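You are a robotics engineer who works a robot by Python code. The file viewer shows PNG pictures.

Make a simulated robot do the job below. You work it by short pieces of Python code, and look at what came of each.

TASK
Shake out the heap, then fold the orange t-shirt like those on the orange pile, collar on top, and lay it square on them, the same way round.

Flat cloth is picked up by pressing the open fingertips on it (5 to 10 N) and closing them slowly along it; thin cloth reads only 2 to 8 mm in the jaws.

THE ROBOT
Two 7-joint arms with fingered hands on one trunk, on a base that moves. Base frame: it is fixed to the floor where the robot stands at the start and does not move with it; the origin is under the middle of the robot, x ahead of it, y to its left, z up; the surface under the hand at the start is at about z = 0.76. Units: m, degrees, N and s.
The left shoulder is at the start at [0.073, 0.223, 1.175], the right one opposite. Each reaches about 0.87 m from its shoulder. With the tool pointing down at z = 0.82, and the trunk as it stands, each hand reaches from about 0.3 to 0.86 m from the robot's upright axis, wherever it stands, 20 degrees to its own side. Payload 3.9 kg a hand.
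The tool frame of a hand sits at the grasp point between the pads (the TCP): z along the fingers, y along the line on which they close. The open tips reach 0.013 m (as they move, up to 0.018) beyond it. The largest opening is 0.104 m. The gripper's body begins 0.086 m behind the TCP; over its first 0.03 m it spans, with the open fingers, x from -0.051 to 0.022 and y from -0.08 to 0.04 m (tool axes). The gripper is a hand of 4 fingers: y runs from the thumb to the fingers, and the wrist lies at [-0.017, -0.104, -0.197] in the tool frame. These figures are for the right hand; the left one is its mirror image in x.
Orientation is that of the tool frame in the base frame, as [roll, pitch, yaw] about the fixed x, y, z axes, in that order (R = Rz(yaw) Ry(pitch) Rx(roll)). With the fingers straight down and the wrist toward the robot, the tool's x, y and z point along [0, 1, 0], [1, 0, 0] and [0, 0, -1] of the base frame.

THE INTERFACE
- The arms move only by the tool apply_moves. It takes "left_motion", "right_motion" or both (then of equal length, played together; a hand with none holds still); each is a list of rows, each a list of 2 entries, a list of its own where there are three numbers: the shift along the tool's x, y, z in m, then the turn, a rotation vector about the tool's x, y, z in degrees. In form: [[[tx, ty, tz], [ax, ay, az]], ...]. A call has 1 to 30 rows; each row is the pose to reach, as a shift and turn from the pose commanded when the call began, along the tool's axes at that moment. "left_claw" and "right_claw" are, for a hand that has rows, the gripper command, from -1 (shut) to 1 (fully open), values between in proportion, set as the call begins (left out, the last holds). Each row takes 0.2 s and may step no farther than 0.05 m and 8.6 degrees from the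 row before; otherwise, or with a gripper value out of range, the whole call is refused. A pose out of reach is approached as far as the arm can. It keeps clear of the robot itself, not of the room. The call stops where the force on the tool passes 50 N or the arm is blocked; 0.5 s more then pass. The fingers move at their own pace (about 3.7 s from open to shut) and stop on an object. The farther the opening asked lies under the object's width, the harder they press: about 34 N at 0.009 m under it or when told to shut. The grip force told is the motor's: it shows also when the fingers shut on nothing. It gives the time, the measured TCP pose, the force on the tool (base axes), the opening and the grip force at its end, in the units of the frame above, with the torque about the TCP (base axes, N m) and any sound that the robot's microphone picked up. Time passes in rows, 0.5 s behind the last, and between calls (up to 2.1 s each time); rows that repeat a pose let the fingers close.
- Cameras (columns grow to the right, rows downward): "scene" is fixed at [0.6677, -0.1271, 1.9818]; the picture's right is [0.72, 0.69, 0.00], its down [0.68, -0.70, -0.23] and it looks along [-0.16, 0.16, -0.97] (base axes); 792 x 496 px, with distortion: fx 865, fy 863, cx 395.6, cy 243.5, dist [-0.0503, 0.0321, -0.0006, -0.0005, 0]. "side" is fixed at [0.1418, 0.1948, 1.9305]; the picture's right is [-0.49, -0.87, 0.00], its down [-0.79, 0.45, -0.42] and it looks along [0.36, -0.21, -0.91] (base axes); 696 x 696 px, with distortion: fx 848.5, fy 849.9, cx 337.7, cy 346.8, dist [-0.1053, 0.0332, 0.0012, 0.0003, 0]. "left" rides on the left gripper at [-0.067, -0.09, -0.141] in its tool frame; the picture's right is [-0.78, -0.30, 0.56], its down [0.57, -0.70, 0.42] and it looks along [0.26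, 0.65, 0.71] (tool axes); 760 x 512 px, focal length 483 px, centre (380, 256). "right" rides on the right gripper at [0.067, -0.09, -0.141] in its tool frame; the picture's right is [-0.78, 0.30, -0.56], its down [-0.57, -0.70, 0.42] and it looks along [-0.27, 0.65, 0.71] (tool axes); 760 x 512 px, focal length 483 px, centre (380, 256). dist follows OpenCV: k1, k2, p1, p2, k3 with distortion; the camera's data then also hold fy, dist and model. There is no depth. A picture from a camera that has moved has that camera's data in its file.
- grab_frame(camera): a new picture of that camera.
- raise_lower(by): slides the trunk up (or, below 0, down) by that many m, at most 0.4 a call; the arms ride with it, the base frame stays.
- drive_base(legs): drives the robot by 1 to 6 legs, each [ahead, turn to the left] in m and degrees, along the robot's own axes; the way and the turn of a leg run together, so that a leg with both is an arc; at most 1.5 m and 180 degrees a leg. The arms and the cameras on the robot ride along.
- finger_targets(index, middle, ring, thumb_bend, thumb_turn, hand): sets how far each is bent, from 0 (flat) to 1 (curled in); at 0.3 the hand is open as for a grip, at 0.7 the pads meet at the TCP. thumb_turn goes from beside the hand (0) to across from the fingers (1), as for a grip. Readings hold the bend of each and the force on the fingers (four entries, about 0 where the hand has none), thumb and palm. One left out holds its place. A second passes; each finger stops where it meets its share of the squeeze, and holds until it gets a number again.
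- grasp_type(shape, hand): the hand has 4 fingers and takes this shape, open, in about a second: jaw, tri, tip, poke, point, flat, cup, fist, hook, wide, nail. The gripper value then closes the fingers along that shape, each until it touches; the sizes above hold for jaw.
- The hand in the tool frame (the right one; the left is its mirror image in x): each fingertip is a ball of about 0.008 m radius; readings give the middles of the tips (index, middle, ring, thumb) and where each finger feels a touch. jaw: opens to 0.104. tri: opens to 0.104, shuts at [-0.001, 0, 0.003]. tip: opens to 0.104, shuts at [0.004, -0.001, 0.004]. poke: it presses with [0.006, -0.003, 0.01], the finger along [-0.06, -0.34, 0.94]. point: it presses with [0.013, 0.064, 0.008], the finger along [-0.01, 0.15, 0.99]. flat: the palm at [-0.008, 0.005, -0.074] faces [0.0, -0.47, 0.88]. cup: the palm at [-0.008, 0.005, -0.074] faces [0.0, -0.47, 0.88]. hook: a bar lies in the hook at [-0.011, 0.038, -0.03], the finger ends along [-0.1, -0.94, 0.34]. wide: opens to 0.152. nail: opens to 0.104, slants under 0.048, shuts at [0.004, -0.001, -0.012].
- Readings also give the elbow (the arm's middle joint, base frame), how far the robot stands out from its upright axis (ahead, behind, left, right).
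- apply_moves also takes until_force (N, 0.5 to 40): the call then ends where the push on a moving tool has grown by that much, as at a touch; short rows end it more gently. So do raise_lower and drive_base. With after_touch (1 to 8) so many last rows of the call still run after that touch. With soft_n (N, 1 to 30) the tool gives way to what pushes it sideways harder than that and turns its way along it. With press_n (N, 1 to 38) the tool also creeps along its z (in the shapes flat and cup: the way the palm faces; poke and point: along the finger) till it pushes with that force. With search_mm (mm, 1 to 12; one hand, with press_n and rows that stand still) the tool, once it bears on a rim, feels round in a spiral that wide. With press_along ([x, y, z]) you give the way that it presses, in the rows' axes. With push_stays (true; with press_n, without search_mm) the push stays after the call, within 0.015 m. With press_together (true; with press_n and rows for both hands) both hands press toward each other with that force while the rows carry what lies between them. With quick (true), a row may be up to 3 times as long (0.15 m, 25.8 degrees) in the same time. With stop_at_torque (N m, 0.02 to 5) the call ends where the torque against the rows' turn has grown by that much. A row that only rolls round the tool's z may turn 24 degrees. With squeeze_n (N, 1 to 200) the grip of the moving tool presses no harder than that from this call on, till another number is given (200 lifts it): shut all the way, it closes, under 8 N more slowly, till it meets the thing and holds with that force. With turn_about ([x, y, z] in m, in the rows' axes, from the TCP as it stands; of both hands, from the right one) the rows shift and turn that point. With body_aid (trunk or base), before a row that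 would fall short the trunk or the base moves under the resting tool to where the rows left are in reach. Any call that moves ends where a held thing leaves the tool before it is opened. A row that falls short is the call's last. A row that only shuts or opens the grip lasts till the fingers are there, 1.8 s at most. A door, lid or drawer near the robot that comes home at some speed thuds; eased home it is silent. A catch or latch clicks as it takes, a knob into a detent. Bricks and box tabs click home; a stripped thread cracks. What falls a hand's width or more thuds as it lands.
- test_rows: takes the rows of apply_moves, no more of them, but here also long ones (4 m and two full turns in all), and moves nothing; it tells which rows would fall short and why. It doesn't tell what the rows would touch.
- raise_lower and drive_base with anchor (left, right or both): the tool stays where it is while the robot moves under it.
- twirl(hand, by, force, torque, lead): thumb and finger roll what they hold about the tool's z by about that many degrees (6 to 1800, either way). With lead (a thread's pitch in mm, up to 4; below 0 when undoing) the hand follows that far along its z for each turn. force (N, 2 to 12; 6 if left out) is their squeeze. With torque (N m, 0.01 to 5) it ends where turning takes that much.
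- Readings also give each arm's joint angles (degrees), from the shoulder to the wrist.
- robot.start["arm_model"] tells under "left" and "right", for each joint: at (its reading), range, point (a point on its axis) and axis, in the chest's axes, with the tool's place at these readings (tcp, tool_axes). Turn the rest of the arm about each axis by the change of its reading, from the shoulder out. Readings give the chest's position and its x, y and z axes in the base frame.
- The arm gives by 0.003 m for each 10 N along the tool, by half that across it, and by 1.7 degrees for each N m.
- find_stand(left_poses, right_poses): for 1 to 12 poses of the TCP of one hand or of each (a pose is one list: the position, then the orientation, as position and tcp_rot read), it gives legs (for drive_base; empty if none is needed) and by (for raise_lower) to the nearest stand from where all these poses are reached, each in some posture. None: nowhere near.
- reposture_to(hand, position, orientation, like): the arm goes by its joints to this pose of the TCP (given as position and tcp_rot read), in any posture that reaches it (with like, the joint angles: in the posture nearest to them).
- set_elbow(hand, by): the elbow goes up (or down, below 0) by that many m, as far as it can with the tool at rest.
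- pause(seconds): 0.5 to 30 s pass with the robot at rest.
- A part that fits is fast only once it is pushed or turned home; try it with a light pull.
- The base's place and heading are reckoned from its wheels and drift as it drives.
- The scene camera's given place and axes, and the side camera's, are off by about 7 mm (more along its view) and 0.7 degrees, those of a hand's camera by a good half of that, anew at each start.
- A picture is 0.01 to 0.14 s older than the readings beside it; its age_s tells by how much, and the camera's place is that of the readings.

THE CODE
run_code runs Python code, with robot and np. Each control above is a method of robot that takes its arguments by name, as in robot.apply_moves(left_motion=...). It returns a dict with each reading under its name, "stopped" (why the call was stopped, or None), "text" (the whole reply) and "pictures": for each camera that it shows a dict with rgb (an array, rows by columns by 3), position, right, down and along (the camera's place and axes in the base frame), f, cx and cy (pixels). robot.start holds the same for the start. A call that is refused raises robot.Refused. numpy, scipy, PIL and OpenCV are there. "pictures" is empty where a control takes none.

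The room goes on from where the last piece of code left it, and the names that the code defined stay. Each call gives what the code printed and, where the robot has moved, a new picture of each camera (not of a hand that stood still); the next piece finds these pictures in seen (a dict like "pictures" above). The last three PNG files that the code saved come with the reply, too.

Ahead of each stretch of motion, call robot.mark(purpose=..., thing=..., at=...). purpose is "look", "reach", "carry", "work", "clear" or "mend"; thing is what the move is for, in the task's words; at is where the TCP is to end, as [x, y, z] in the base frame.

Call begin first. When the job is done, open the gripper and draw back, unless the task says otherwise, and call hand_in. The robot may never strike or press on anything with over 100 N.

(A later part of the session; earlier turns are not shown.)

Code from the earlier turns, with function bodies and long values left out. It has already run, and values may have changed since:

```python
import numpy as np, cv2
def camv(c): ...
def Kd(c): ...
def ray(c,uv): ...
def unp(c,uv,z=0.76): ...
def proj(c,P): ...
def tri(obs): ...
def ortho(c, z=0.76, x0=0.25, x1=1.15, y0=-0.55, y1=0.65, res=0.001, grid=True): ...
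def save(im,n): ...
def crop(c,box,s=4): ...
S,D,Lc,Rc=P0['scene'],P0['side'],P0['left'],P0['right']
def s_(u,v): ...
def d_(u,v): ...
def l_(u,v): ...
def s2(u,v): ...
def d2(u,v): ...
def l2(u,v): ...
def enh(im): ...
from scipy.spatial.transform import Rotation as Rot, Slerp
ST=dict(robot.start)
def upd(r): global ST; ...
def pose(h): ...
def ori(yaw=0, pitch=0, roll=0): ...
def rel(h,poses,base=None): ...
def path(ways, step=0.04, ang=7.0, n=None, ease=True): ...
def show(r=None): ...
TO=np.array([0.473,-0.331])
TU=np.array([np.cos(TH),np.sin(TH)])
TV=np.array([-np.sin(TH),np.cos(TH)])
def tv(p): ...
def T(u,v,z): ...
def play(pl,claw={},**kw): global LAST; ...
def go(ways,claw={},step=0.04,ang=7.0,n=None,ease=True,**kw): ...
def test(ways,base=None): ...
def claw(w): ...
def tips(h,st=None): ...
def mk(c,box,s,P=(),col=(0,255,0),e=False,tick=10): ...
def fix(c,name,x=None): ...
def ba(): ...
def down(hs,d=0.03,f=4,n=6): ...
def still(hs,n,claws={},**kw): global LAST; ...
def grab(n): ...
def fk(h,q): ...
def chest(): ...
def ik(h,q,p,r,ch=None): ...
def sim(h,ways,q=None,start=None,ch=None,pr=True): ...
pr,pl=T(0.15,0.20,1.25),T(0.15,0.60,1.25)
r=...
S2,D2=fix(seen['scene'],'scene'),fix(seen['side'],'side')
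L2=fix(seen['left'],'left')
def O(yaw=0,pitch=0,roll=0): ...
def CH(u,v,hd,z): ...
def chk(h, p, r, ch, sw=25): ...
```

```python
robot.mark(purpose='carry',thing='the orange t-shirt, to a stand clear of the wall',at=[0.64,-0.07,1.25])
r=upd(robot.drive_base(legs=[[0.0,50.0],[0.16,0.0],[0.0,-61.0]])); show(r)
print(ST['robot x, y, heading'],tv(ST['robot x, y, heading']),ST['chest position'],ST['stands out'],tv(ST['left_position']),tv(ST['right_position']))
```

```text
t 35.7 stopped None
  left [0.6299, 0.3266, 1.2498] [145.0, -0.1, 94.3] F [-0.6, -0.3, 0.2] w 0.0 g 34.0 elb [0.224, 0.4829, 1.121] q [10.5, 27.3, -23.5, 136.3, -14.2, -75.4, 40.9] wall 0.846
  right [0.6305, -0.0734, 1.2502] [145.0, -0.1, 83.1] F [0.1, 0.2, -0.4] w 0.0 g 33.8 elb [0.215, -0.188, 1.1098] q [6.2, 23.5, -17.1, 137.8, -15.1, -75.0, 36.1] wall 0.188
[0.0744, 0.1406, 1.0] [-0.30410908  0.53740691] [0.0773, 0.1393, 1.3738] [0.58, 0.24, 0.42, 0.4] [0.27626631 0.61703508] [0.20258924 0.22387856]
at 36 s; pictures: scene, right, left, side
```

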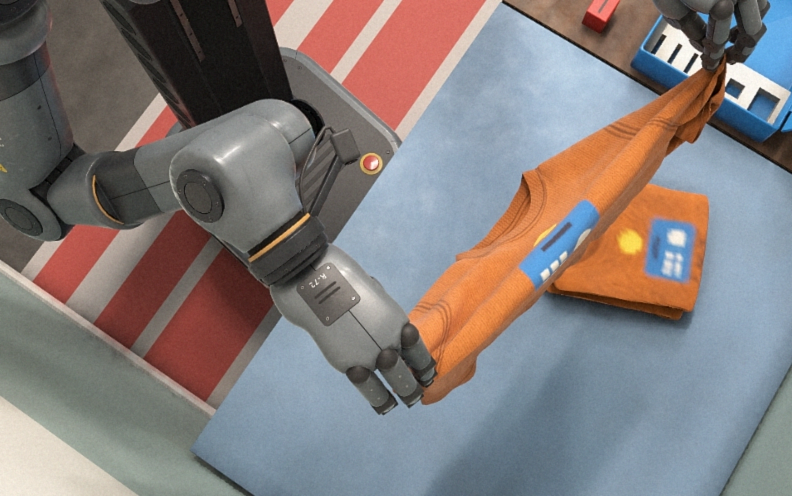

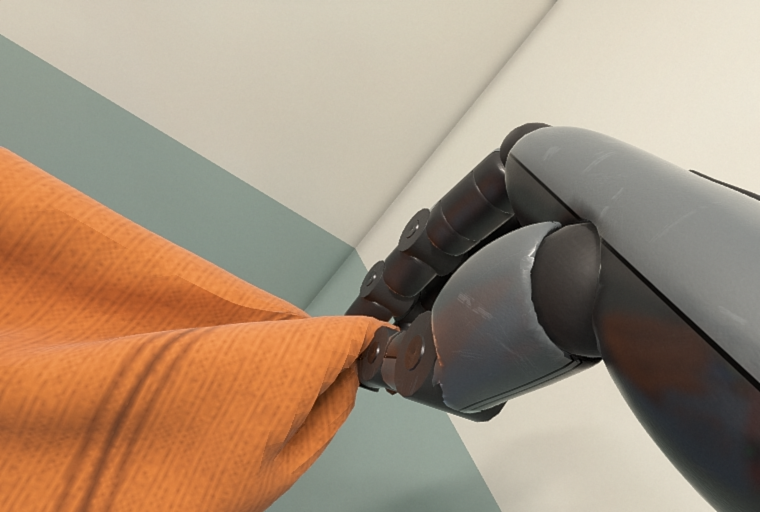

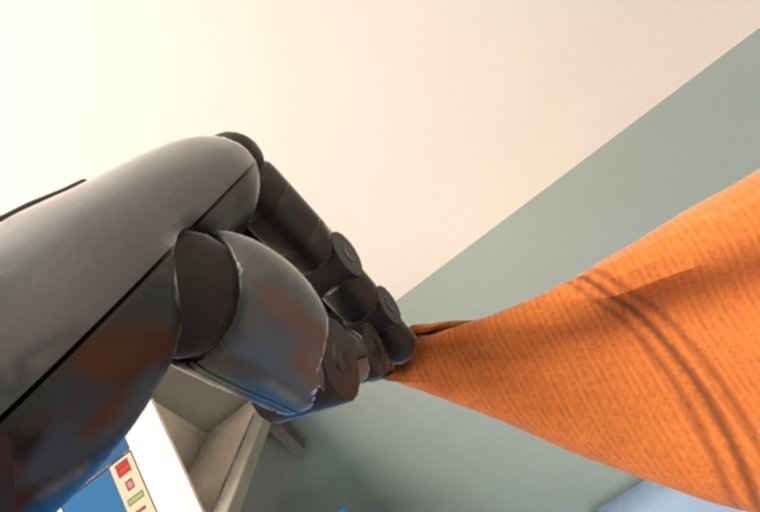

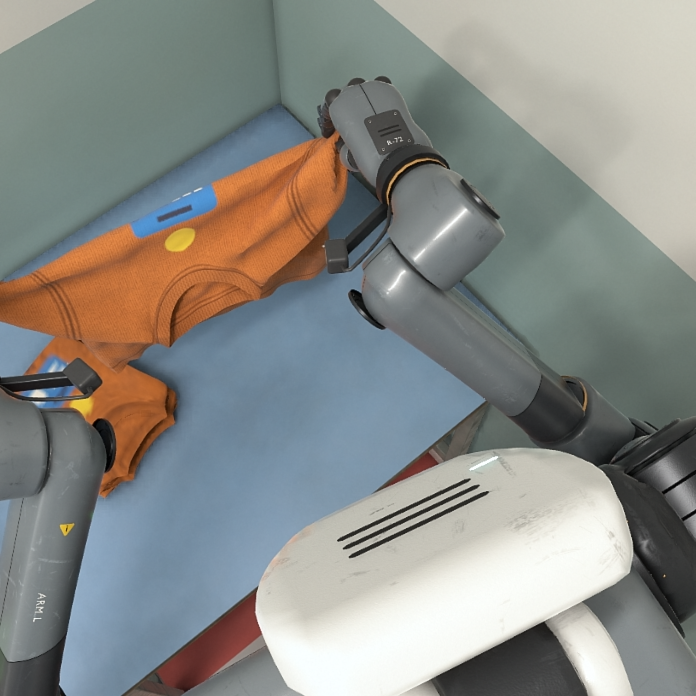

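```python
robot.mark(purpose='work',thing='the orange t-shirt: shake it out',at=[0.63,-0.07,1.25])
pl={}
for h,s in (('left',1),('right',-1)):
    p,r_=pose(h); inw=np.array([0,-s*0.005,0])
    dn=p+inw+np.array([0.03,0,-0.09]); up=p+inw+np.array([0,0,0.025])
    pl[h]=[(q,r_) for q in (dn,dn,up,up,dn,dn,up,up,dn,dn)]
r=play(pl,quick=True); show(r)
```

```text
t 38.8 stopped None
  left [0.6597, 0.3215, 1.1598] [145.0, -0.1, 94.3] F [-0.3, -0.4, 0.2] w 0.0 g 33.8 elb [0.19, 0.476, 1.1091] q [4.2, 25.6, -27.0, 123.8, -23.0, -59.0, 47.7] wall 0.846
  right [0.6598, -0.0686, 1.1604] [145.0, -0.1, 83.1] F [0.1, 0.3, -0.6] w 0.0 g 34.4 elb [0.178, -0.1771, 1.1002] q [-0.5, 21.1, -20.2, 125.4, -23.5, -58.0, 42.5] wall 0.206
at 39 s; pictures: scene, right, left, side
```

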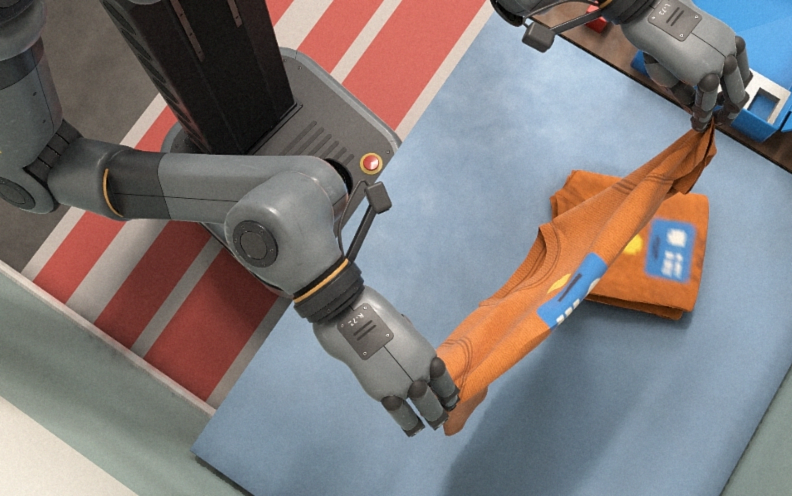

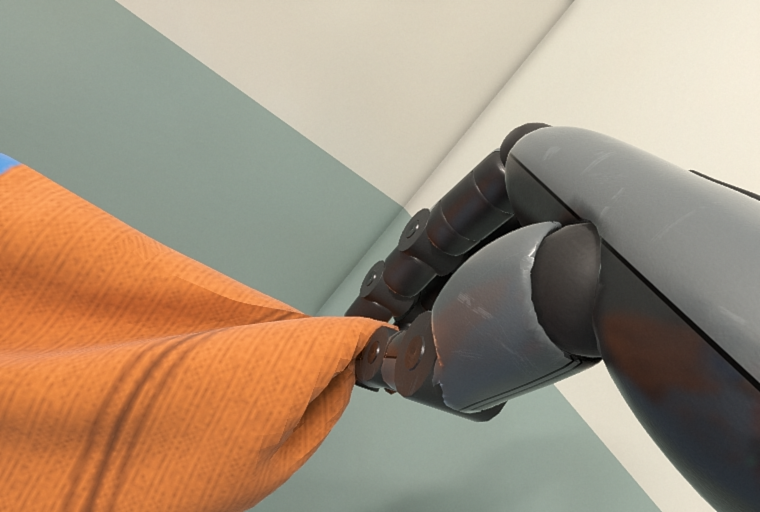

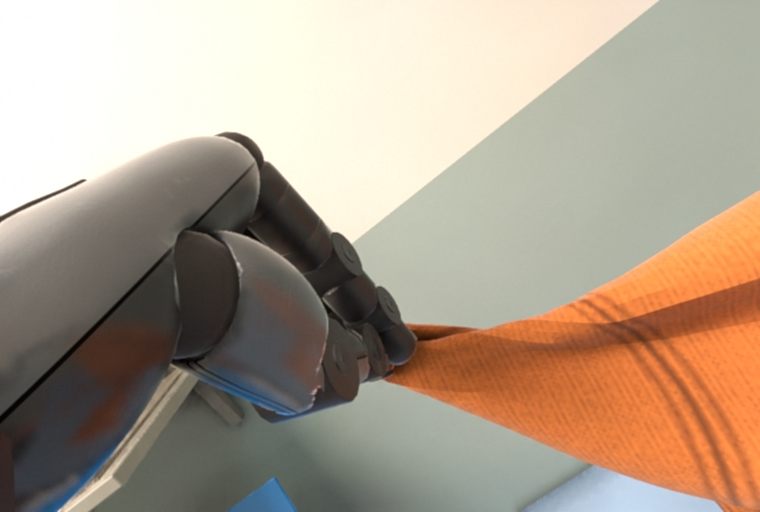

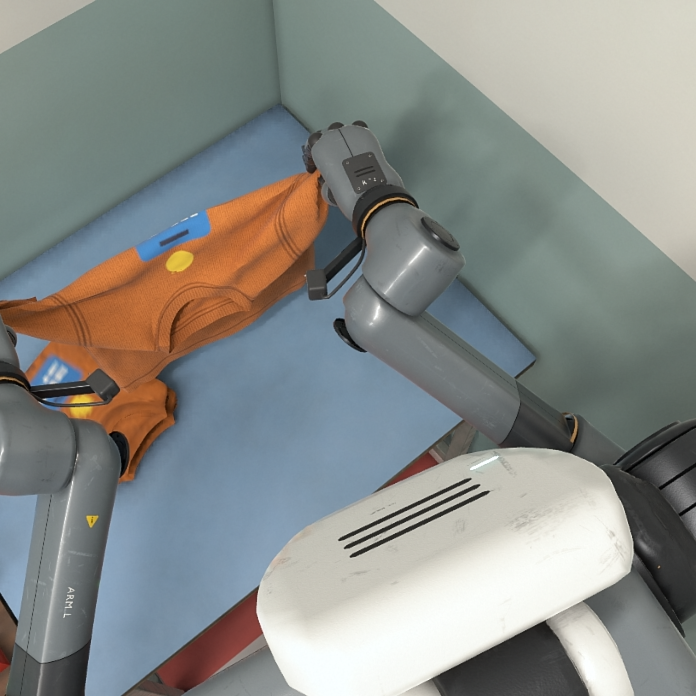

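```python
def pair(cu,cv,ang,sep,z,oL,oR):
    n=np.array([-np.sin(np.radians(ang)),np.cos(np.radians(ang))])
    return (T(cu+n[0]*sep/2,cv+n[1]*sep/2,z),oL),(T(cu-n[0]*sep/2,cv-n[1]*sep/2,z),oR)
def ways(lst): return {'left':[a for a,b in lst],'right':[b for a,b in lst]}
W=ways([pair(0.14,0.38,-14,0.39,1.12,O(-10,18),O(-20,18)),
        pair(0.09,0.365,-15,0.39,1.06,O(-12,8),O(-20,8)),
        pair(0.125,0.355,-15,0.39,1.00,O(-14,8),O(-20,8)),
        pair(0.235,0.325,-15,0.385,0.91,O(-16,10),O(-22,10)),
        pair(0.33,0.298,-15,0.36,0.845,O(-18,12),O(-24,12))])
test(W)
sim('left',W['left']); sim('right',W['right'])
```

```text
right hand would fall short: row 1, 2 (row 1: joint 4 at its end (1 is at the shoulder); short by 0.008 m and 1.0 degrees; another posture of the arm reaches the last pose; with body_aid the robot looks for a place from which the rows are in reach)
left fingertips at the last pose, as now bent (base frame): [[0.751, 0.197, 0.842], [0.765, 0.212, 0.841], [0.76, 0.231, 0.844], [0.753, 0.207, 0.844]]
right fingertips at the last pose, as now bent (base frame): [[0.738, -0.152, 0.842], [0.732, -0.169, 0.84], [0.722, -0.185, 0.845], [0.721, -0.158, 0.84]]
left [0.551 0.263 1.12 ] q [ -2.  23. -38. 137. -20. -79.  43.] err 0.0 elb [0.156 0.462 1.1  ] wall elb 0.838 wrist 0.614
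left [0.508 0.239 1.06 ] q [ -6.  23. -43. 135. -19. -82.  44.] err 0.0 elb [0.132 0.456 1.098] wall elb 0.837 wrist 0.597
left [0.545 0.235 1.   ] q [ -4.  23. -42. 122. -16. -70.  45.] err 0.0 elb [0.143 0.458 1.098] wall elb 0.836 wrist 0.591
left [0.658 0.224 0.91 ] q [ 11.  17. -40.  89. -13. -50.  48.] err 0.0 elb [0.224 0.426 1.101] wall elb 0.791 wrist 0.565
left [0.755 0.203 0.845] q [ 30.   5. -40.  46. -17. -28.  56.] err 0.0 elb [0.314 0.358 1.134] wall elb 0.707 wrist 0.532
right [ 0.529 -0.126  1.12 ] q [-21.  26. -13. 144.  -9. -70.  35.] err 0.012 elb [ 0.069 -0.203  1.121] wall elb 0.197 wrist 0.228
right [ 0.479 -0.15   1.06 ] q [-31.  21.  -9. 144.  -3. -70.  26.] err 0.009 elb [ 0.02  -0.174  1.128] wall elb 0.205 wrist 0.204
right [ 0.515 -0.153  1.   ] q [-26.  19. -10. 132.  -4. -61.  27.] err 0.0 elb [ 0.043 -0.169  1.116] wall elb 0.238 wrist 0.196
right [ 0.629 -0.16   0.91 ] q [ -7.  15. -10.  99.  -9. -47.  31.] err 0.0 elb [ 0.145 -0.152  1.091] wall elb 0.236 wrist 0.175
right [ 0.728 -0.156  0.845] q [ 13.  10.  -7.  63. -18. -31.  40.] err 0.0 elb [ 0.251 -0.121  1.102] wall elb 0.238 wrist 0.167
at 42 s; pictures: scene, side
```

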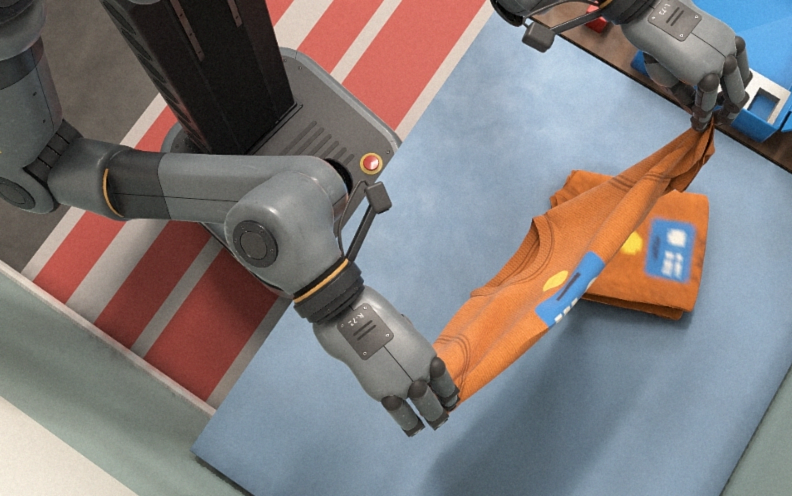

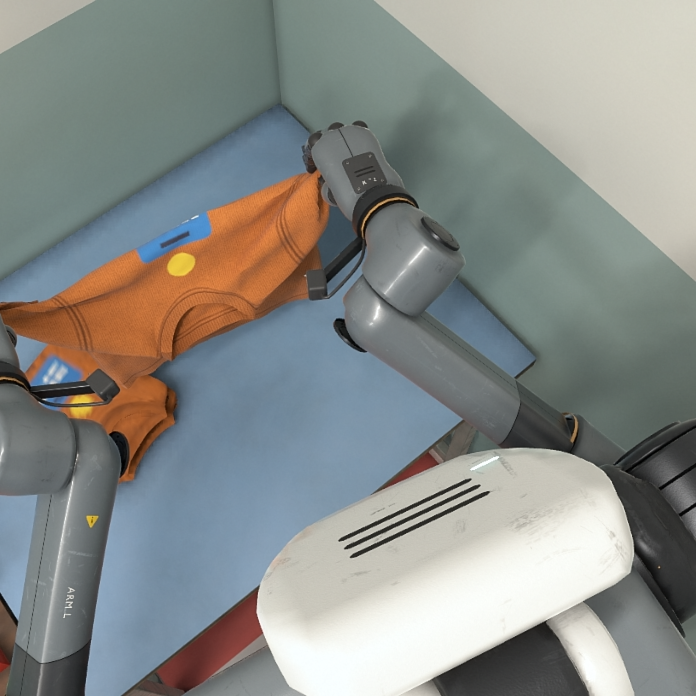

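```python
D3=fix(seen['side'],'side'); S3=fix(seen['scene'],'scene')
for uv in [(122,388),(160,366),(250,325),(308,298)]:
    p,r_=ray(D3,uv); r_=r_[0]
    print(uv,[(p+r_*(x-p[0])/r_[0]).round(3) for x in (0.64,0.66,0.68)])
save(mk(D3,(0,100,420,450),3,np.vstack([tips('left'),tips('right')]),tick=20),'t.png')
W=ways([pair(0.17,0.385,-13,0.39,1.125,O(-10,15),O(-20,15)),
        pair(0.115,0.368,-13,0.39,1.09,O(-12,3),O(-20,3)),
        pair(0.155,0.356,-14,0.39,1.02,O(-14,5),O(-20,5)),
        pair(0.26,0.322,-15,0.385,0.92,O(-16,10),O(-22,10)),
        pair(0.345,0.292,-15,0.36,0.85,O(-18,14),O(-24,14))])
sim('left',W['left']); sim('right',W['right']);
```

```text
(122, 388) [array([0.64 , 0.236, 0.923]), array([0.66 , 0.238, 0.882]), array([0.68 , 0.24 , 0.842])]
(160, 366) [array([0.64 , 0.18 , 0.932]), array([0.66 , 0.18 , 0.892]), array([0.68 , 0.179, 0.851])]
(250, 325) [array([0.64 , 0.051, 0.924]), array([0.66 , 0.045, 0.884]), array([0.68 , 0.04 , 0.843])]
(308, 298) [array([ 0.64 , -0.036,  0.921]), array([ 0.66 , -0.046,  0.88 ]), array([ 0.68 , -0.055,  0.84 ])]
left [0.576 0.274 1.125] q [  4.  23. -34. 134. -12. -83.  41.] err 0.0 elb [0.188 0.463 1.104] wall elb 0.833 wrist 0.618
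left [0.526 0.247 1.09 ] q [  3.  21. -38. 135.  -8. -93.  40.] err 0.0 elb [0.18  0.448 1.098] wall elb 0.82 wrist 0.598
left [0.57  0.242 1.02 ] q [  3.  22. -38. 121.  -8. -76.  41.] err 0.0 elb [0.179 0.453 1.099] wall elb 0.822 wrist 0.591
left [0.683 0.226 0.92 ] q [ 15.  16. -39.  86. -10. -50.  46.] err 0.0 elb [0.244 0.421 1.106] wall elb 0.781 wrist 0.562
left [0.771 0.199 0.85 ] q [ 33.   3. -38.  40. -22. -24.  60.] err 0.0 elb [0.324 0.347 1.141] wall elb 0.693 wrist 0.528
right [ 0.561 -0.116  1.125] q [-11.  26. -14. 140.  -5. -78.  35.] err 0.0 elb [ 0.126 -0.202  1.109] wall elb 0.192 wrist 0.231
right [ 0.51  -0.143  1.09 ] q [-17.  27.  -7. 143.   6. -85.  30.] err 0.0 elb [ 0.094 -0.209  1.117] wall elb 0.19 wrist 0.201
right [ 0.548 -0.147  1.02 ] q [-16.  25. -11. 130.   1. -70.  31.] err 0.0 elb [ 0.096 -0.199  1.112] wall elb 0.191 wrist 0.192
right [ 0.654 -0.158  0.92 ] q [ -2.  20. -13.  97.  -7. -49.  36.] err 0.0 elb [ 0.171 -0.173  1.098] wall elb 0.2 wrist 0.172
right [ 0.744 -0.16   0.85 ] q [ 15.  12. -10.  60. -20. -29.  46.] err 0.0 elb [ 0.262 -0.131  1.108] wall elb 0.213 wrist 0.163
at 42 s; pictures: t.png
```

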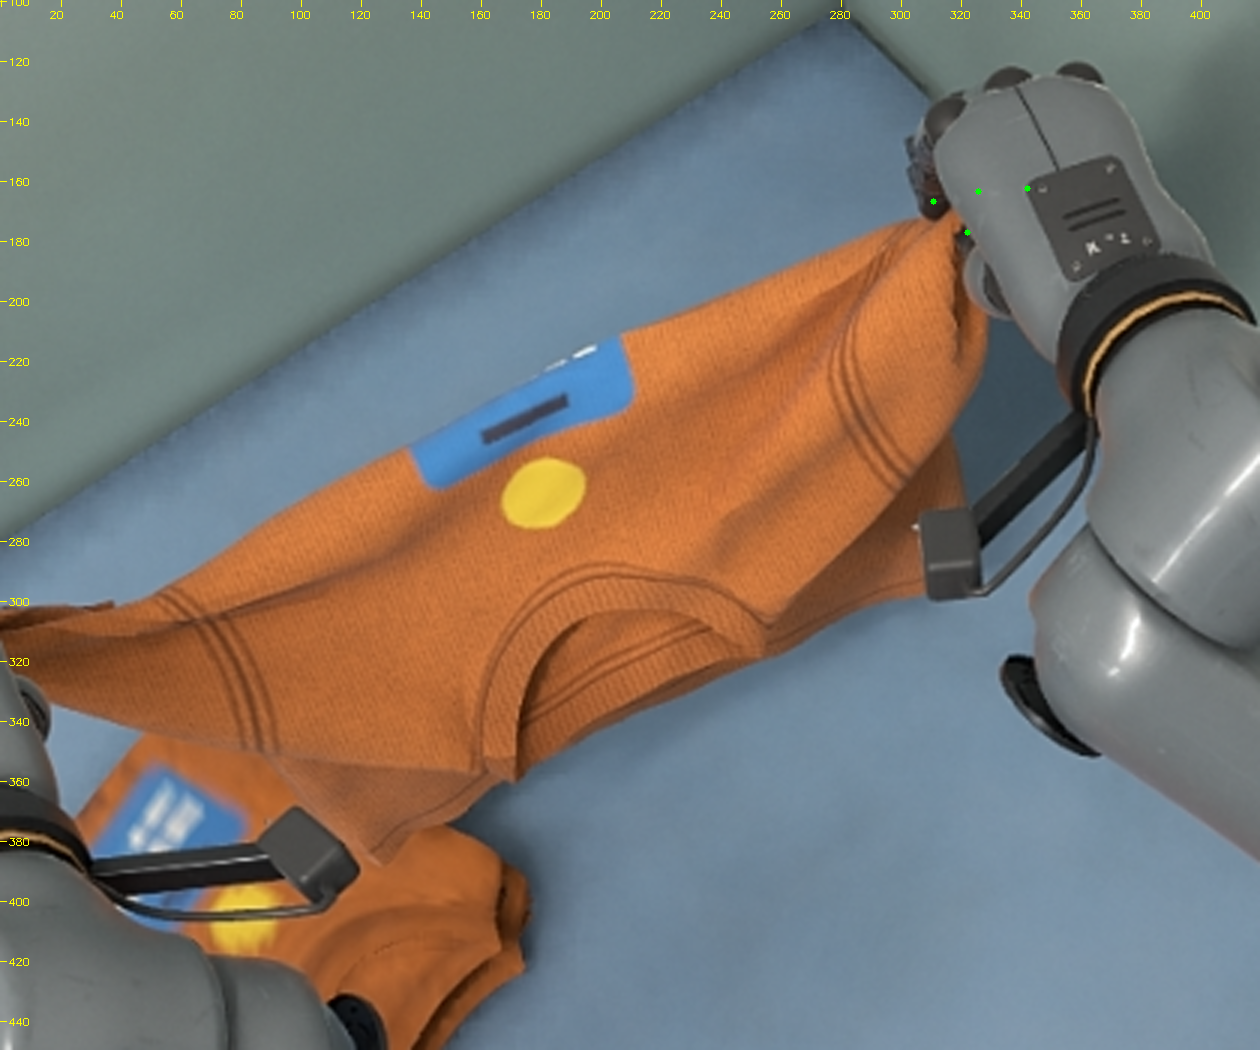

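```python
W=ways([pair(0.17,0.395,-13,0.39,1.12,O(-10,15),O(-20,15)),
        pair(0.112,0.382,-13,0.39,1.075,O(-12,3),O(-20,3)),
        pair(0.155,0.370,-14,0.39,1.01,O(-14,5),O(-20,5)),
        pair(0.255,0.338,-15,0.385,0.92,O(-16,10),O(-22,10)),
        pair(0.34,0.308,-15,0.37,0.85,O(-18,14),O(-24,14))])
robot.mark(purpose='work',thing='the orange t-shirt: lay it out with the hem toward the robot',at=list(W['right'][-1][0]))
r=go(W,step=0.03); show(r)
```

```text
t 46.3 stopped None
  left [0.7648, 0.2194, 0.8503] [165.8, 0.0, 83.0] F [-0.1, 0.1, 0.4] w 0.0 g 34.2 elb [0.315, 0.369, 1.135] q [30.3, 7.4, -40.3, 46.3, -19.5, -25.0, 59.7] wall 0.717
  right [0.737, -0.1498, 0.8496] [166.3, 0.2, 76.9] F [0.4, 0.5, -0.2] w 0.0 g 34.0 elb [0.255, -0.1301, 1.105] q [14.0, 12.0, -11.6, 61.9, -21.5, -30.3, 47.6] wall 0.238
at 47 s; pictures: scene, right, left, side
```

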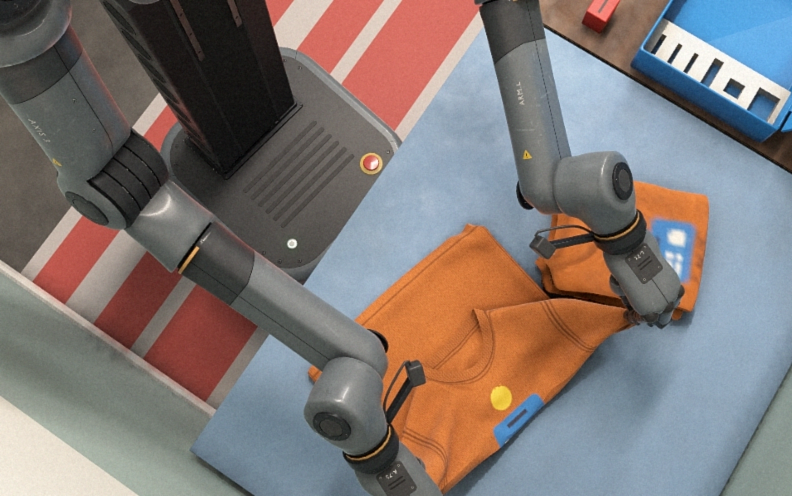

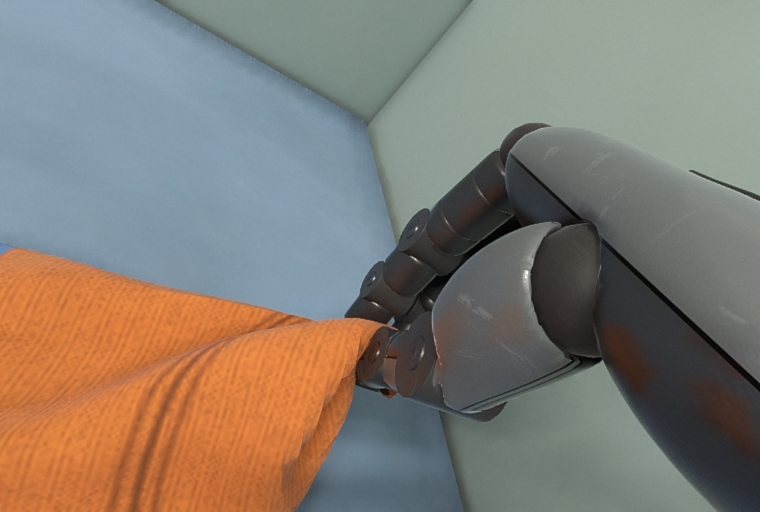

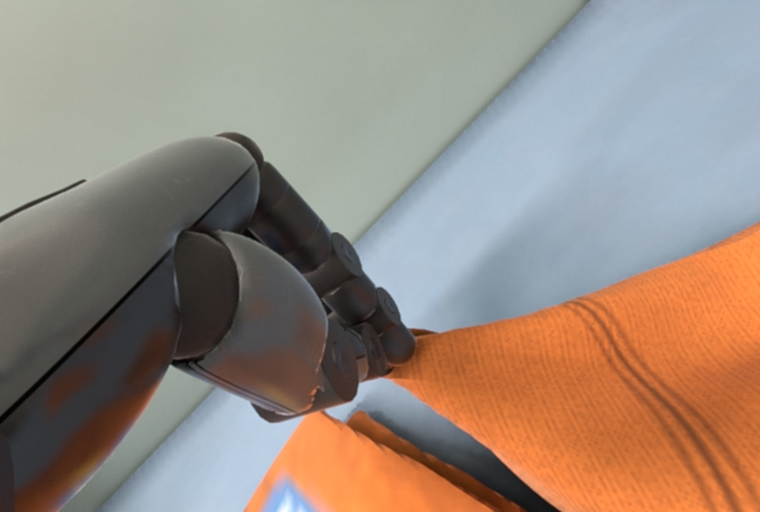

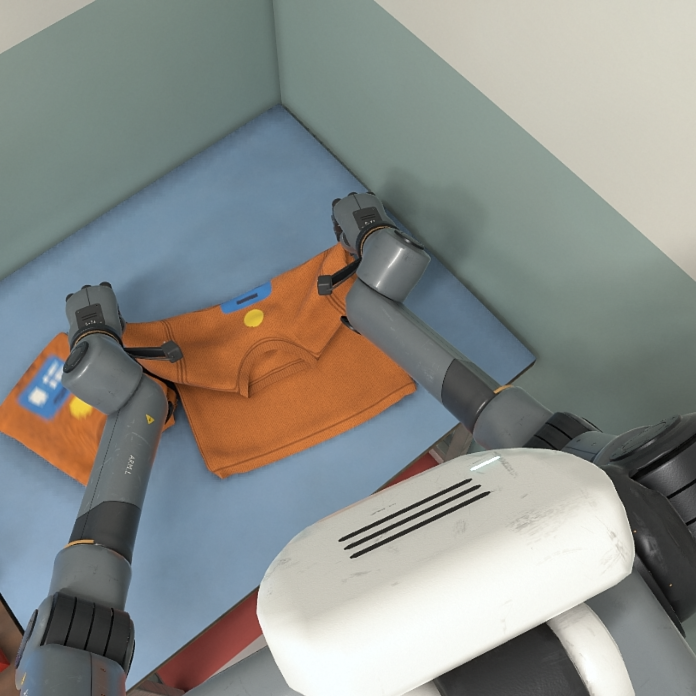

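```python
def orthoT(c,z=0.762,u0=-0.05,u1=0.65,v0=-0.02,v1=0.75,res=0.001,grid=True,P=()):
    us=np.arange(u1,u0,-res); vs=np.arange(v1,v0,-res)
    U,Vv=np.meshgrid(us,vs,indexing='ij')
    Pp=np.concatenate([TO+U[...,None]*TU+Vv[...,None]*TV,np.full(U.shape+(1,),z)],-1).reshape(-1,3)
    uv=proj(c,Pp).reshape(U.shape+(2,)).astype(np.float32)
    p,R=camv(c); q=(Pp-p)@R.T
    bad=((q[:,2]<0.02)|(np.hypot(q[:,0],q[:,1])>1.3*q[:,2])).reshape(U.shape)
    im=cv2.remap(np.ascontiguousarray(c['rgb']),uv[...,0],uv[...,1],cv2.INTER_CUBIC); im[bad]=0
    if grid:
        ov=im.copy(); uu=np.arange(np.ceil(u0*20)/20,u1,0.05); vv=np.arange(np.ceil(v0*20)/20,v1,0.05)
        for x in uu: r=int(round((u1-x)/res)); cv2.line(ov,(0,r),(im.shape[1],r),(255,255,255),1)
        for y in vv: cc=int(round((v1-y)/res)); cv2.line(ov,(cc,0),(cc,im.shape[0]),(255,255,255),1)
        im=cv2.addWeighted(im,0.78,ov,0.22,0)
        for x in uu: r=int(round((u1-x)/res)); cv2.putText(im,'%.2f'%x,(2,r-2),0,0.4,(255,255,0),1)
        for y in vv: cc=int(round((v1-y)/res)); cv2.putText(im,'%.2f'%y,(cc+1,12),0,0.4,(255,255,0),1)
    for p in P: cv2.circle(im,(int(round((v1-p[1])/res)),int(round((u1-p[0])/res))),3,(0,255,0),-1)
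    return im
S4,D4=fix(seen['scene'],'scene'),fix(seen['side'],'side')
save(np.hstack([orthoT(c,0.762,0,0.45,0.05,0.58,0.0006) for c in (S4,D4)]),'o.png')
```

```text
at 47 s; pictures: o.png
```

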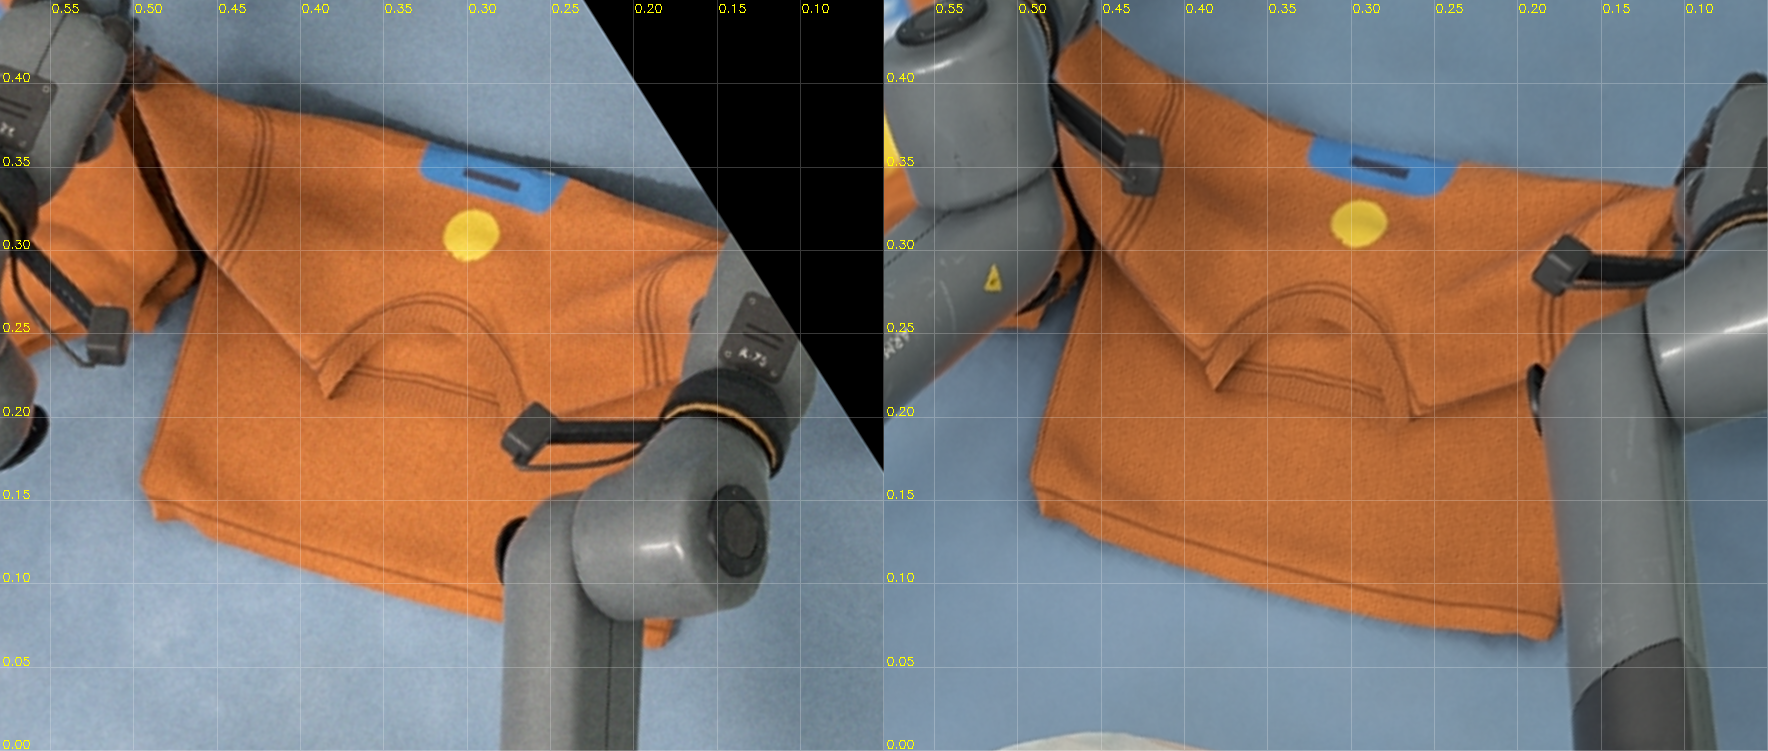

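```python
robot.mark(purpose='clear',thing='sleeve cuffs of the orange t-shirt',at=list(T(0.29,0.135,0.84)))
a,b=pair(0.342,0.303,-15,0.345,0.835,O(-18,10),O(-22,10))
r=go({'left':[a],'right':[b]},claw={'left':claw(0.038),'right':claw(0.038)},n=5,ease=False); show(r)
hl,hr=(0.165,0.4645),(0.098,0.1885)
robot.mark(purpose='reach',thing='hem corners of the orange t-shirt',at=list(T(*hr,0.777)))
r=go({'left':[(T(0.33,0.472,0.885),O(-17,5)),(T(0.19,0.466,0.865),O(-15)),(T(*hl,0.795),O(-14))],
      'right':[(T(0.26,0.14,0.885),O(-20,5)),(T(0.12,0.183,0.868),O(-15)),(T(*hr,0.80),O(-14))]},step=0.04); show(r)
```

```text
t 48.6 stopped None
  left [0.7642, 0.2025, 0.8347] [170.0, 0.0, 82.6] F [-0.3, 0.1, 0.2] w 0.0376 g 0.1 elb [0.3319, 0.346, 1.147] q [35.0, 3.7, -41.9, 38.1, -13.3, -25.3, 56.7] wall 0.691
  right [0.7396, -0.1415, 0.8351] [169.9, -0.2, 78.6] F [0.0, 0.0, -0.3] w 0.0388 g 0.0 elb [0.271, -0.1309, 1.111] q [17.1, 12.8, -13.8, 58.0, -14.4, -31.1, 43.5] wall 0.234
t 51.0 stopped None
  left [0.5488, 0.1563, 0.7963] [-179.8, 0.0, 86.6] F [-0.3, -0.1, 0.3] w 0.0376 g 0.1 elb [0.201, 0.4019, 1.0909] q [7.9, 12.7, -55.5, 78.1, -20.9, -51.8, 66.1] wall 0.771
  right [0.5339, -0.1272, 0.7994] [179.8, 0.0, 86.6] F [0.2, 0.2, -0.2] w 0.0388 g 0.0 elb [0.099, -0.17, 1.101] q [-15.2, 19.4, -19.4, 93.9, -5.4, -39.7, 31.4] wall 0.228
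at 51 s; pictures: scene, right, left, side
```

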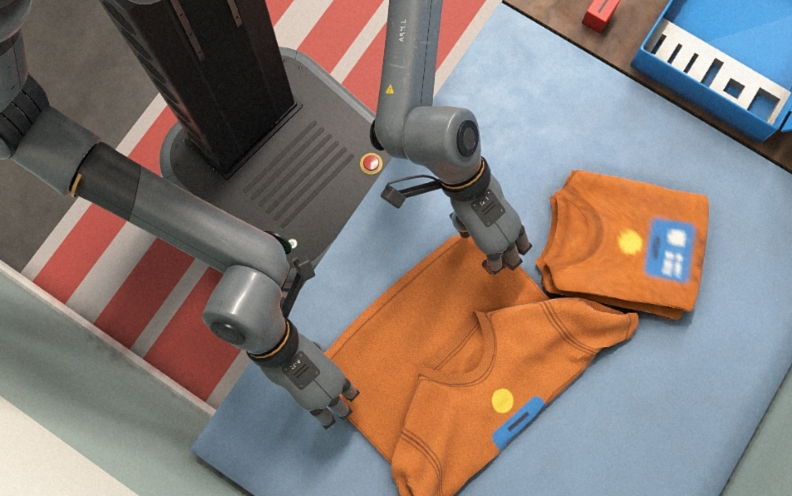

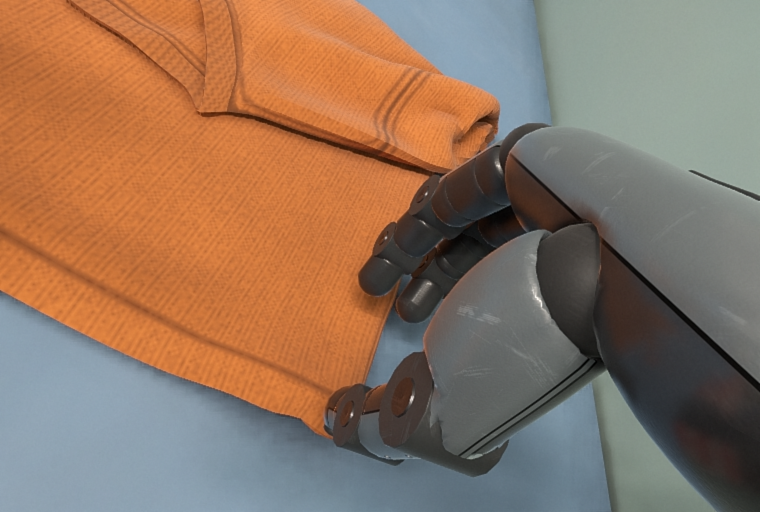

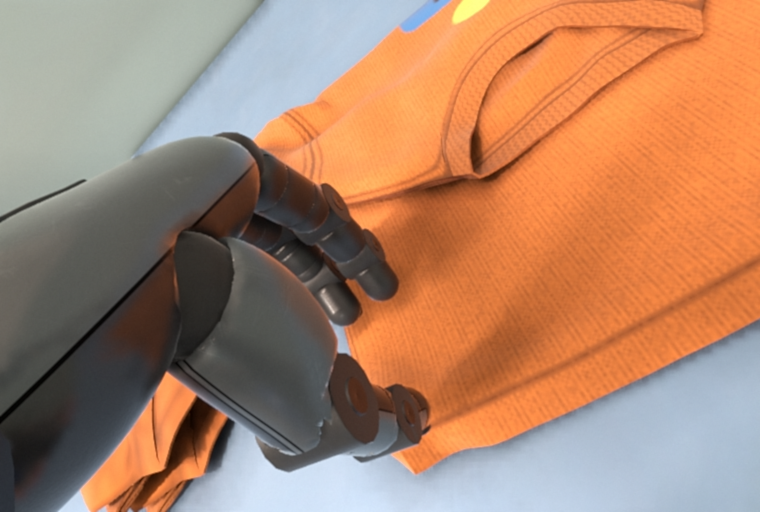

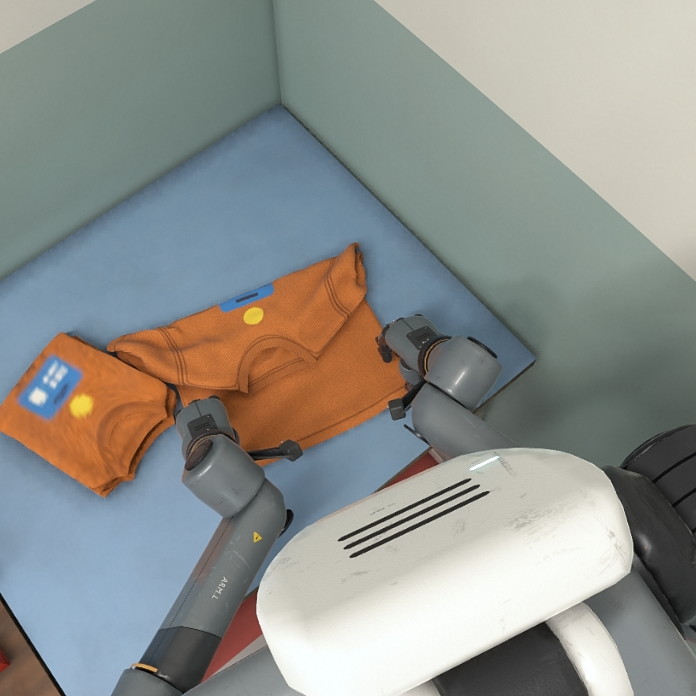

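```python
ims=[]
for h,c0 in (('left',hl),('right',hr)):
    c=fix(seen[h],h); tp=[tv(t) for t in tips(h)]
    ims.append(orthoT(c,0.762,c0[0]-0.08,c0[0]+0.08,c0[1]-0.08,c0[1]+0.08,0.00025,True,tp))
save(np.hstack(ims),'o.png')
```

```text
at 51 s; pictures: o.png
```

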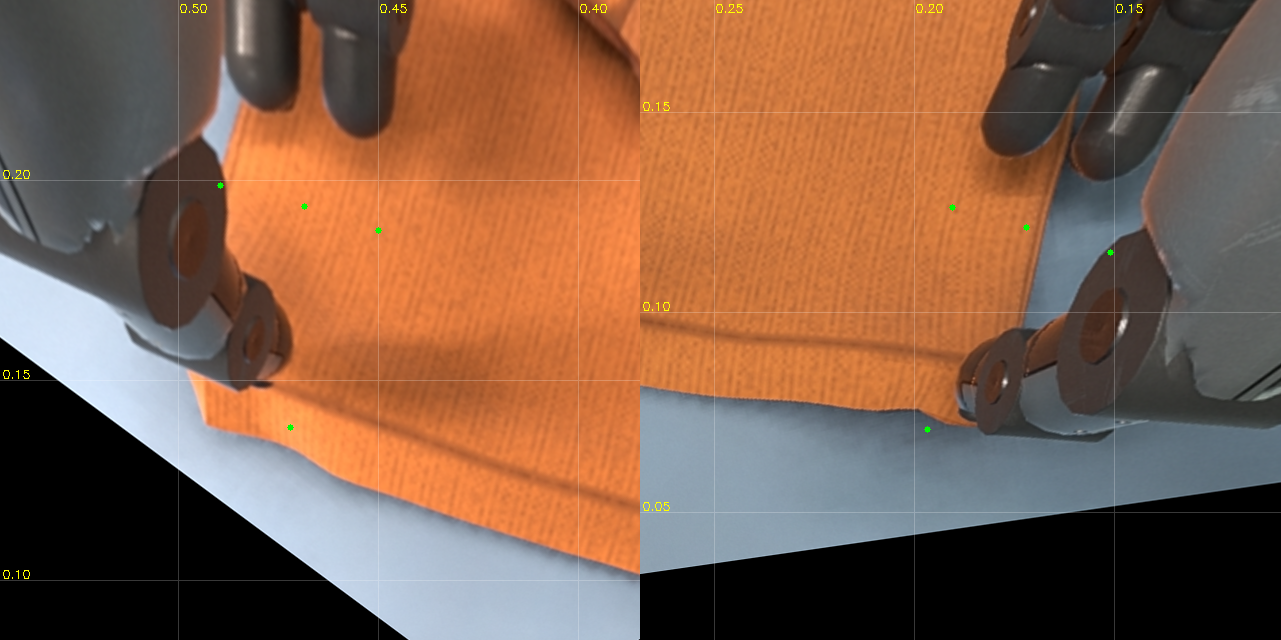

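```python
def press_to(tg,f=6,hold=3,n=3):
    # tg: {hand:(p,R)} a pose just above touch; the press finds the rest
    pl=path({h:[t] for h,t in tg.items()},n=n,ease=False)
    for h in pl: pl[h]=pl[h]+[pl[h][-1]]*hold
    return play(pl,press_n=f)
r=go({'left':[(T(0.166,0.468,0.777),O(-14))],'right':[(T(0.103,0.1885,0.782),O(-14))]},n=2,ease=False); show(r)
r=still(['left','right'],4,press_n=6); show(r)
r=still(['left','right'],3,{'left':-1,'right':-1},press_n=6); show(r); print(ST['left_fingertips'],ST['right_fingertips'])
```

```text
t 51.9 stopped None
  left [0.5492, 0.1597, 0.7766] [-179.8, 0.0, 86.6] F [-0.3, 0.0, 0.2] w 0.0376 g 0.1 elb [0.2028, 0.3979, 1.091] q [8.2, 11.8, -55.6, 73.5, -22.4, -48.4, 68.0] wall 0.766
  right [0.5399, -0.1267, 0.7823] [179.8, 0.0, 86.6] F [0.1, -0.2, -0.1] w 0.0388 g 0.1 elb [0.1093, -0.164, 1.0971] q [-13.4, 18.1, -19.4, 89.1, -6.2, -37.1, 31.7] wall 0.232
t 53.2 stopped None
  left [0.5496, 0.1601, 0.7695] [179.7, 0.1, 86.7] F [-0.1, 1.0, 5.4] w 0.038 g 0.1 elb [0.2039, 0.3951, 1.0908] q [8.5, 11.2, -55.6, 71.1, -23.7, -46.6, 69.5] wall 0.763
  right [0.5401, -0.1265, 0.7759] [179.6, 0.0, 86.6] F [-0.5, -0.5, 5.9] w 0.0388 g 0.0 elb [0.112, -0.161, 1.0961] q [-12.8, 17.5, -19.2, 87.2, -6.7, -35.8, 31.8] wall 0.234
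t 55.9 stopped None
  left [0.5495, 0.159, 0.7698] [179.8, 0.1, 86.6] F [0.2, -0.3, 5.5] w 0.0 g 33.4 elb [0.2039, 0.3941, 1.09] q [8.5, 11.1, -55.6, 71.2, -23.6, -46.8, 69.3] wall 0.762
  right [0.54, -0.1262, 0.7762] [179.5, 0.0, 86.6] F [-0.3, 0.2, 4.7] w 0.0 g 34.3 elb [0.111, -0.1611, 1.0959] q [-12.9, 17.5, -19.2, 87.4, -6.8, -35.7, 31.9] wall 0.234
[[-0.0065, 0.004, 0.0043], [0.0116, 0.005, 0.0044], [0.029, -0.0004, 0.0012], [0.0018, -0.011, 0.0038]] [[0.0073, 0.0062, 0.0051], [-0.0105, 0.0052, 0.0049], [-0.029, -0.0003, -0.0008], [-0.0011, -0.0078, 0.0034]]
at 56 s; pictures: scene, right, left, side
```

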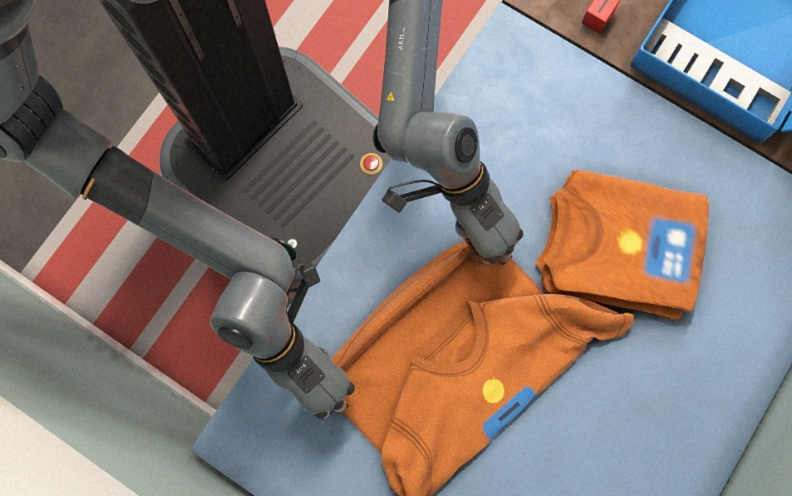

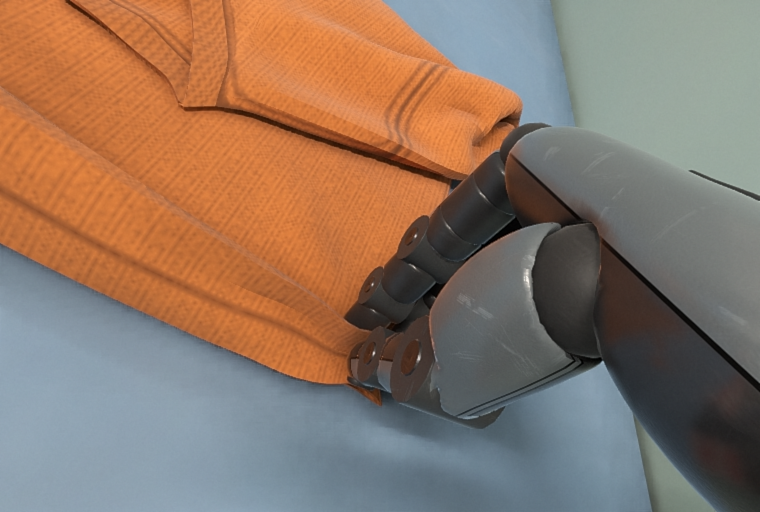

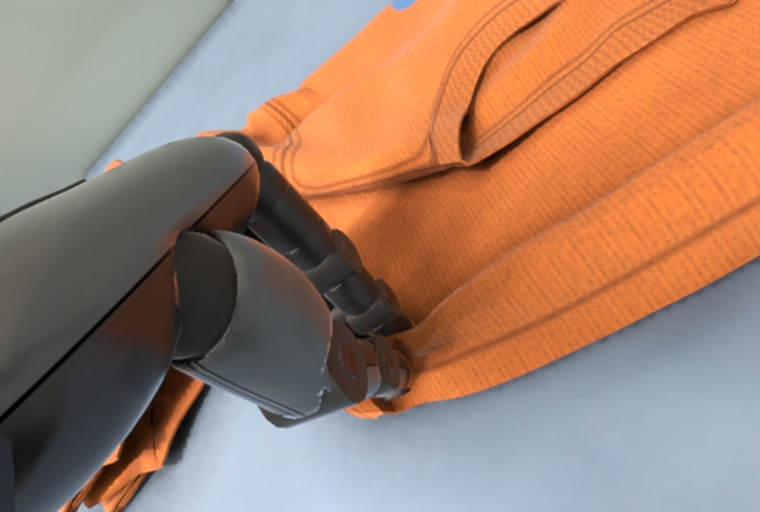

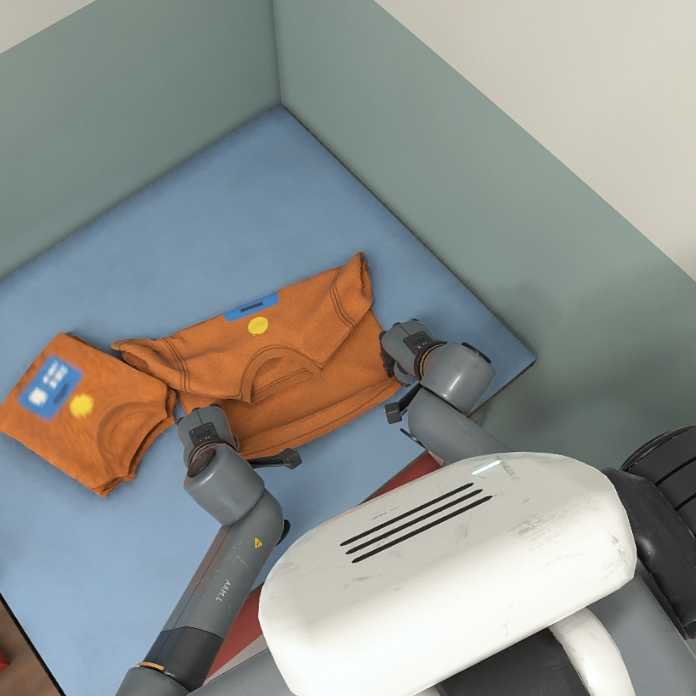

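```python
W=ways([pair(0.145,0.326,-13.5,0.285,0.82,O(-14,0),O(-14,0)),
        pair(0.24,0.305,-13.5,0.284,0.97,O(-15,15),O(-16,15)),
        pair(0.36,0.285,-13.5,0.284,1.14,O(-17,32),O(-18,32)),
        pair(0.40,0.28,-13.5,0.284,1.27,O(-18,42),O(-19,42))])
sim('left',W['left']); sim('right',W['right'])
robot.mark(purpose='work',thing='the orange t-shirt: lift it by the hem to shake it out',at=list(W['right'][-1][0]))
r=go(W,step=0.035); show(r)
```

```text
left [0.562 0.159 0.82 ] q [  9.  13. -54.  82. -18. -55.  63.] err 0.0 elb [0.206 0.405 1.093] wall elb 0.764 wrist 0.506
left [0.659 0.155 0.97 ] q [ 17.  15. -49.  92. -19. -59.  59.] err 0.0 elb [0.252 0.413 1.108] wall elb 0.772 wrist 0.499
left [0.781 0.158 1.14 ] q [ 34.  16. -41.  89. -17. -54.  55.] err 0.0 elb [0.335 0.407 1.154] wall elb 0.75 wrist 0.495
left [0.821 0.16  1.27 ] q [ 45.  17. -36.  89. -14. -53.  52.] err 0.0 elb [0.377 0.404 1.195] wall elb 0.74 wrist 0.499
right [ 0.548 -0.126  0.82 ] q [-13.  20. -19.  96.  -3. -44.  31.] err 0.0 elb [ 0.108 -0.175  1.101] wall elb 0.221 wrist 0.196
right [ 0.645 -0.129  0.97 ] q [ -6.  21. -15. 107.  -6. -49.  32.] err 0.0 elb [ 0.151 -0.179  1.099] wall elb 0.209 wrist 0.193
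right [ 0.767 -0.126  1.14 ] q [ 15.  20. -11. 103. -10. -51.  35.] err 0.0 elb [ 0.258 -0.172  1.117] wall elb 0.197 wrist 0.191
right [ 0.807 -0.123  1.27 ] q [ 27.  22.  -8. 102. -11. -54.  34.] err 0.0 elb [ 0.319 -0.17   1.149] wall elb 0.187 wrist 0.194
t 60.3 stopped None
  left [0.822, 0.1596, 1.2663] [138.1, 0.0, 82.6] F [-0.7, -0.4, 0.1] w 0.0 g 34.0 elb [0.377, 0.404, 1.193] q [44.7, 17.0, -35.9, 88.9, -13.8, -52.6, 52.4] wall 0.74
  right [0.8117, -0.1238, 1.264] [138.3, 0.2, 81.6] F [0.3, 0.4, -0.5] w 0.0 g 33.9 elb [0.3209, -0.168, 1.1479] q [27.2, 21.6, -8.4, 101.0, -11.3, -53.3, 34.3] wall 0.188
at 60 s; pictures: scene, right, left, side
```

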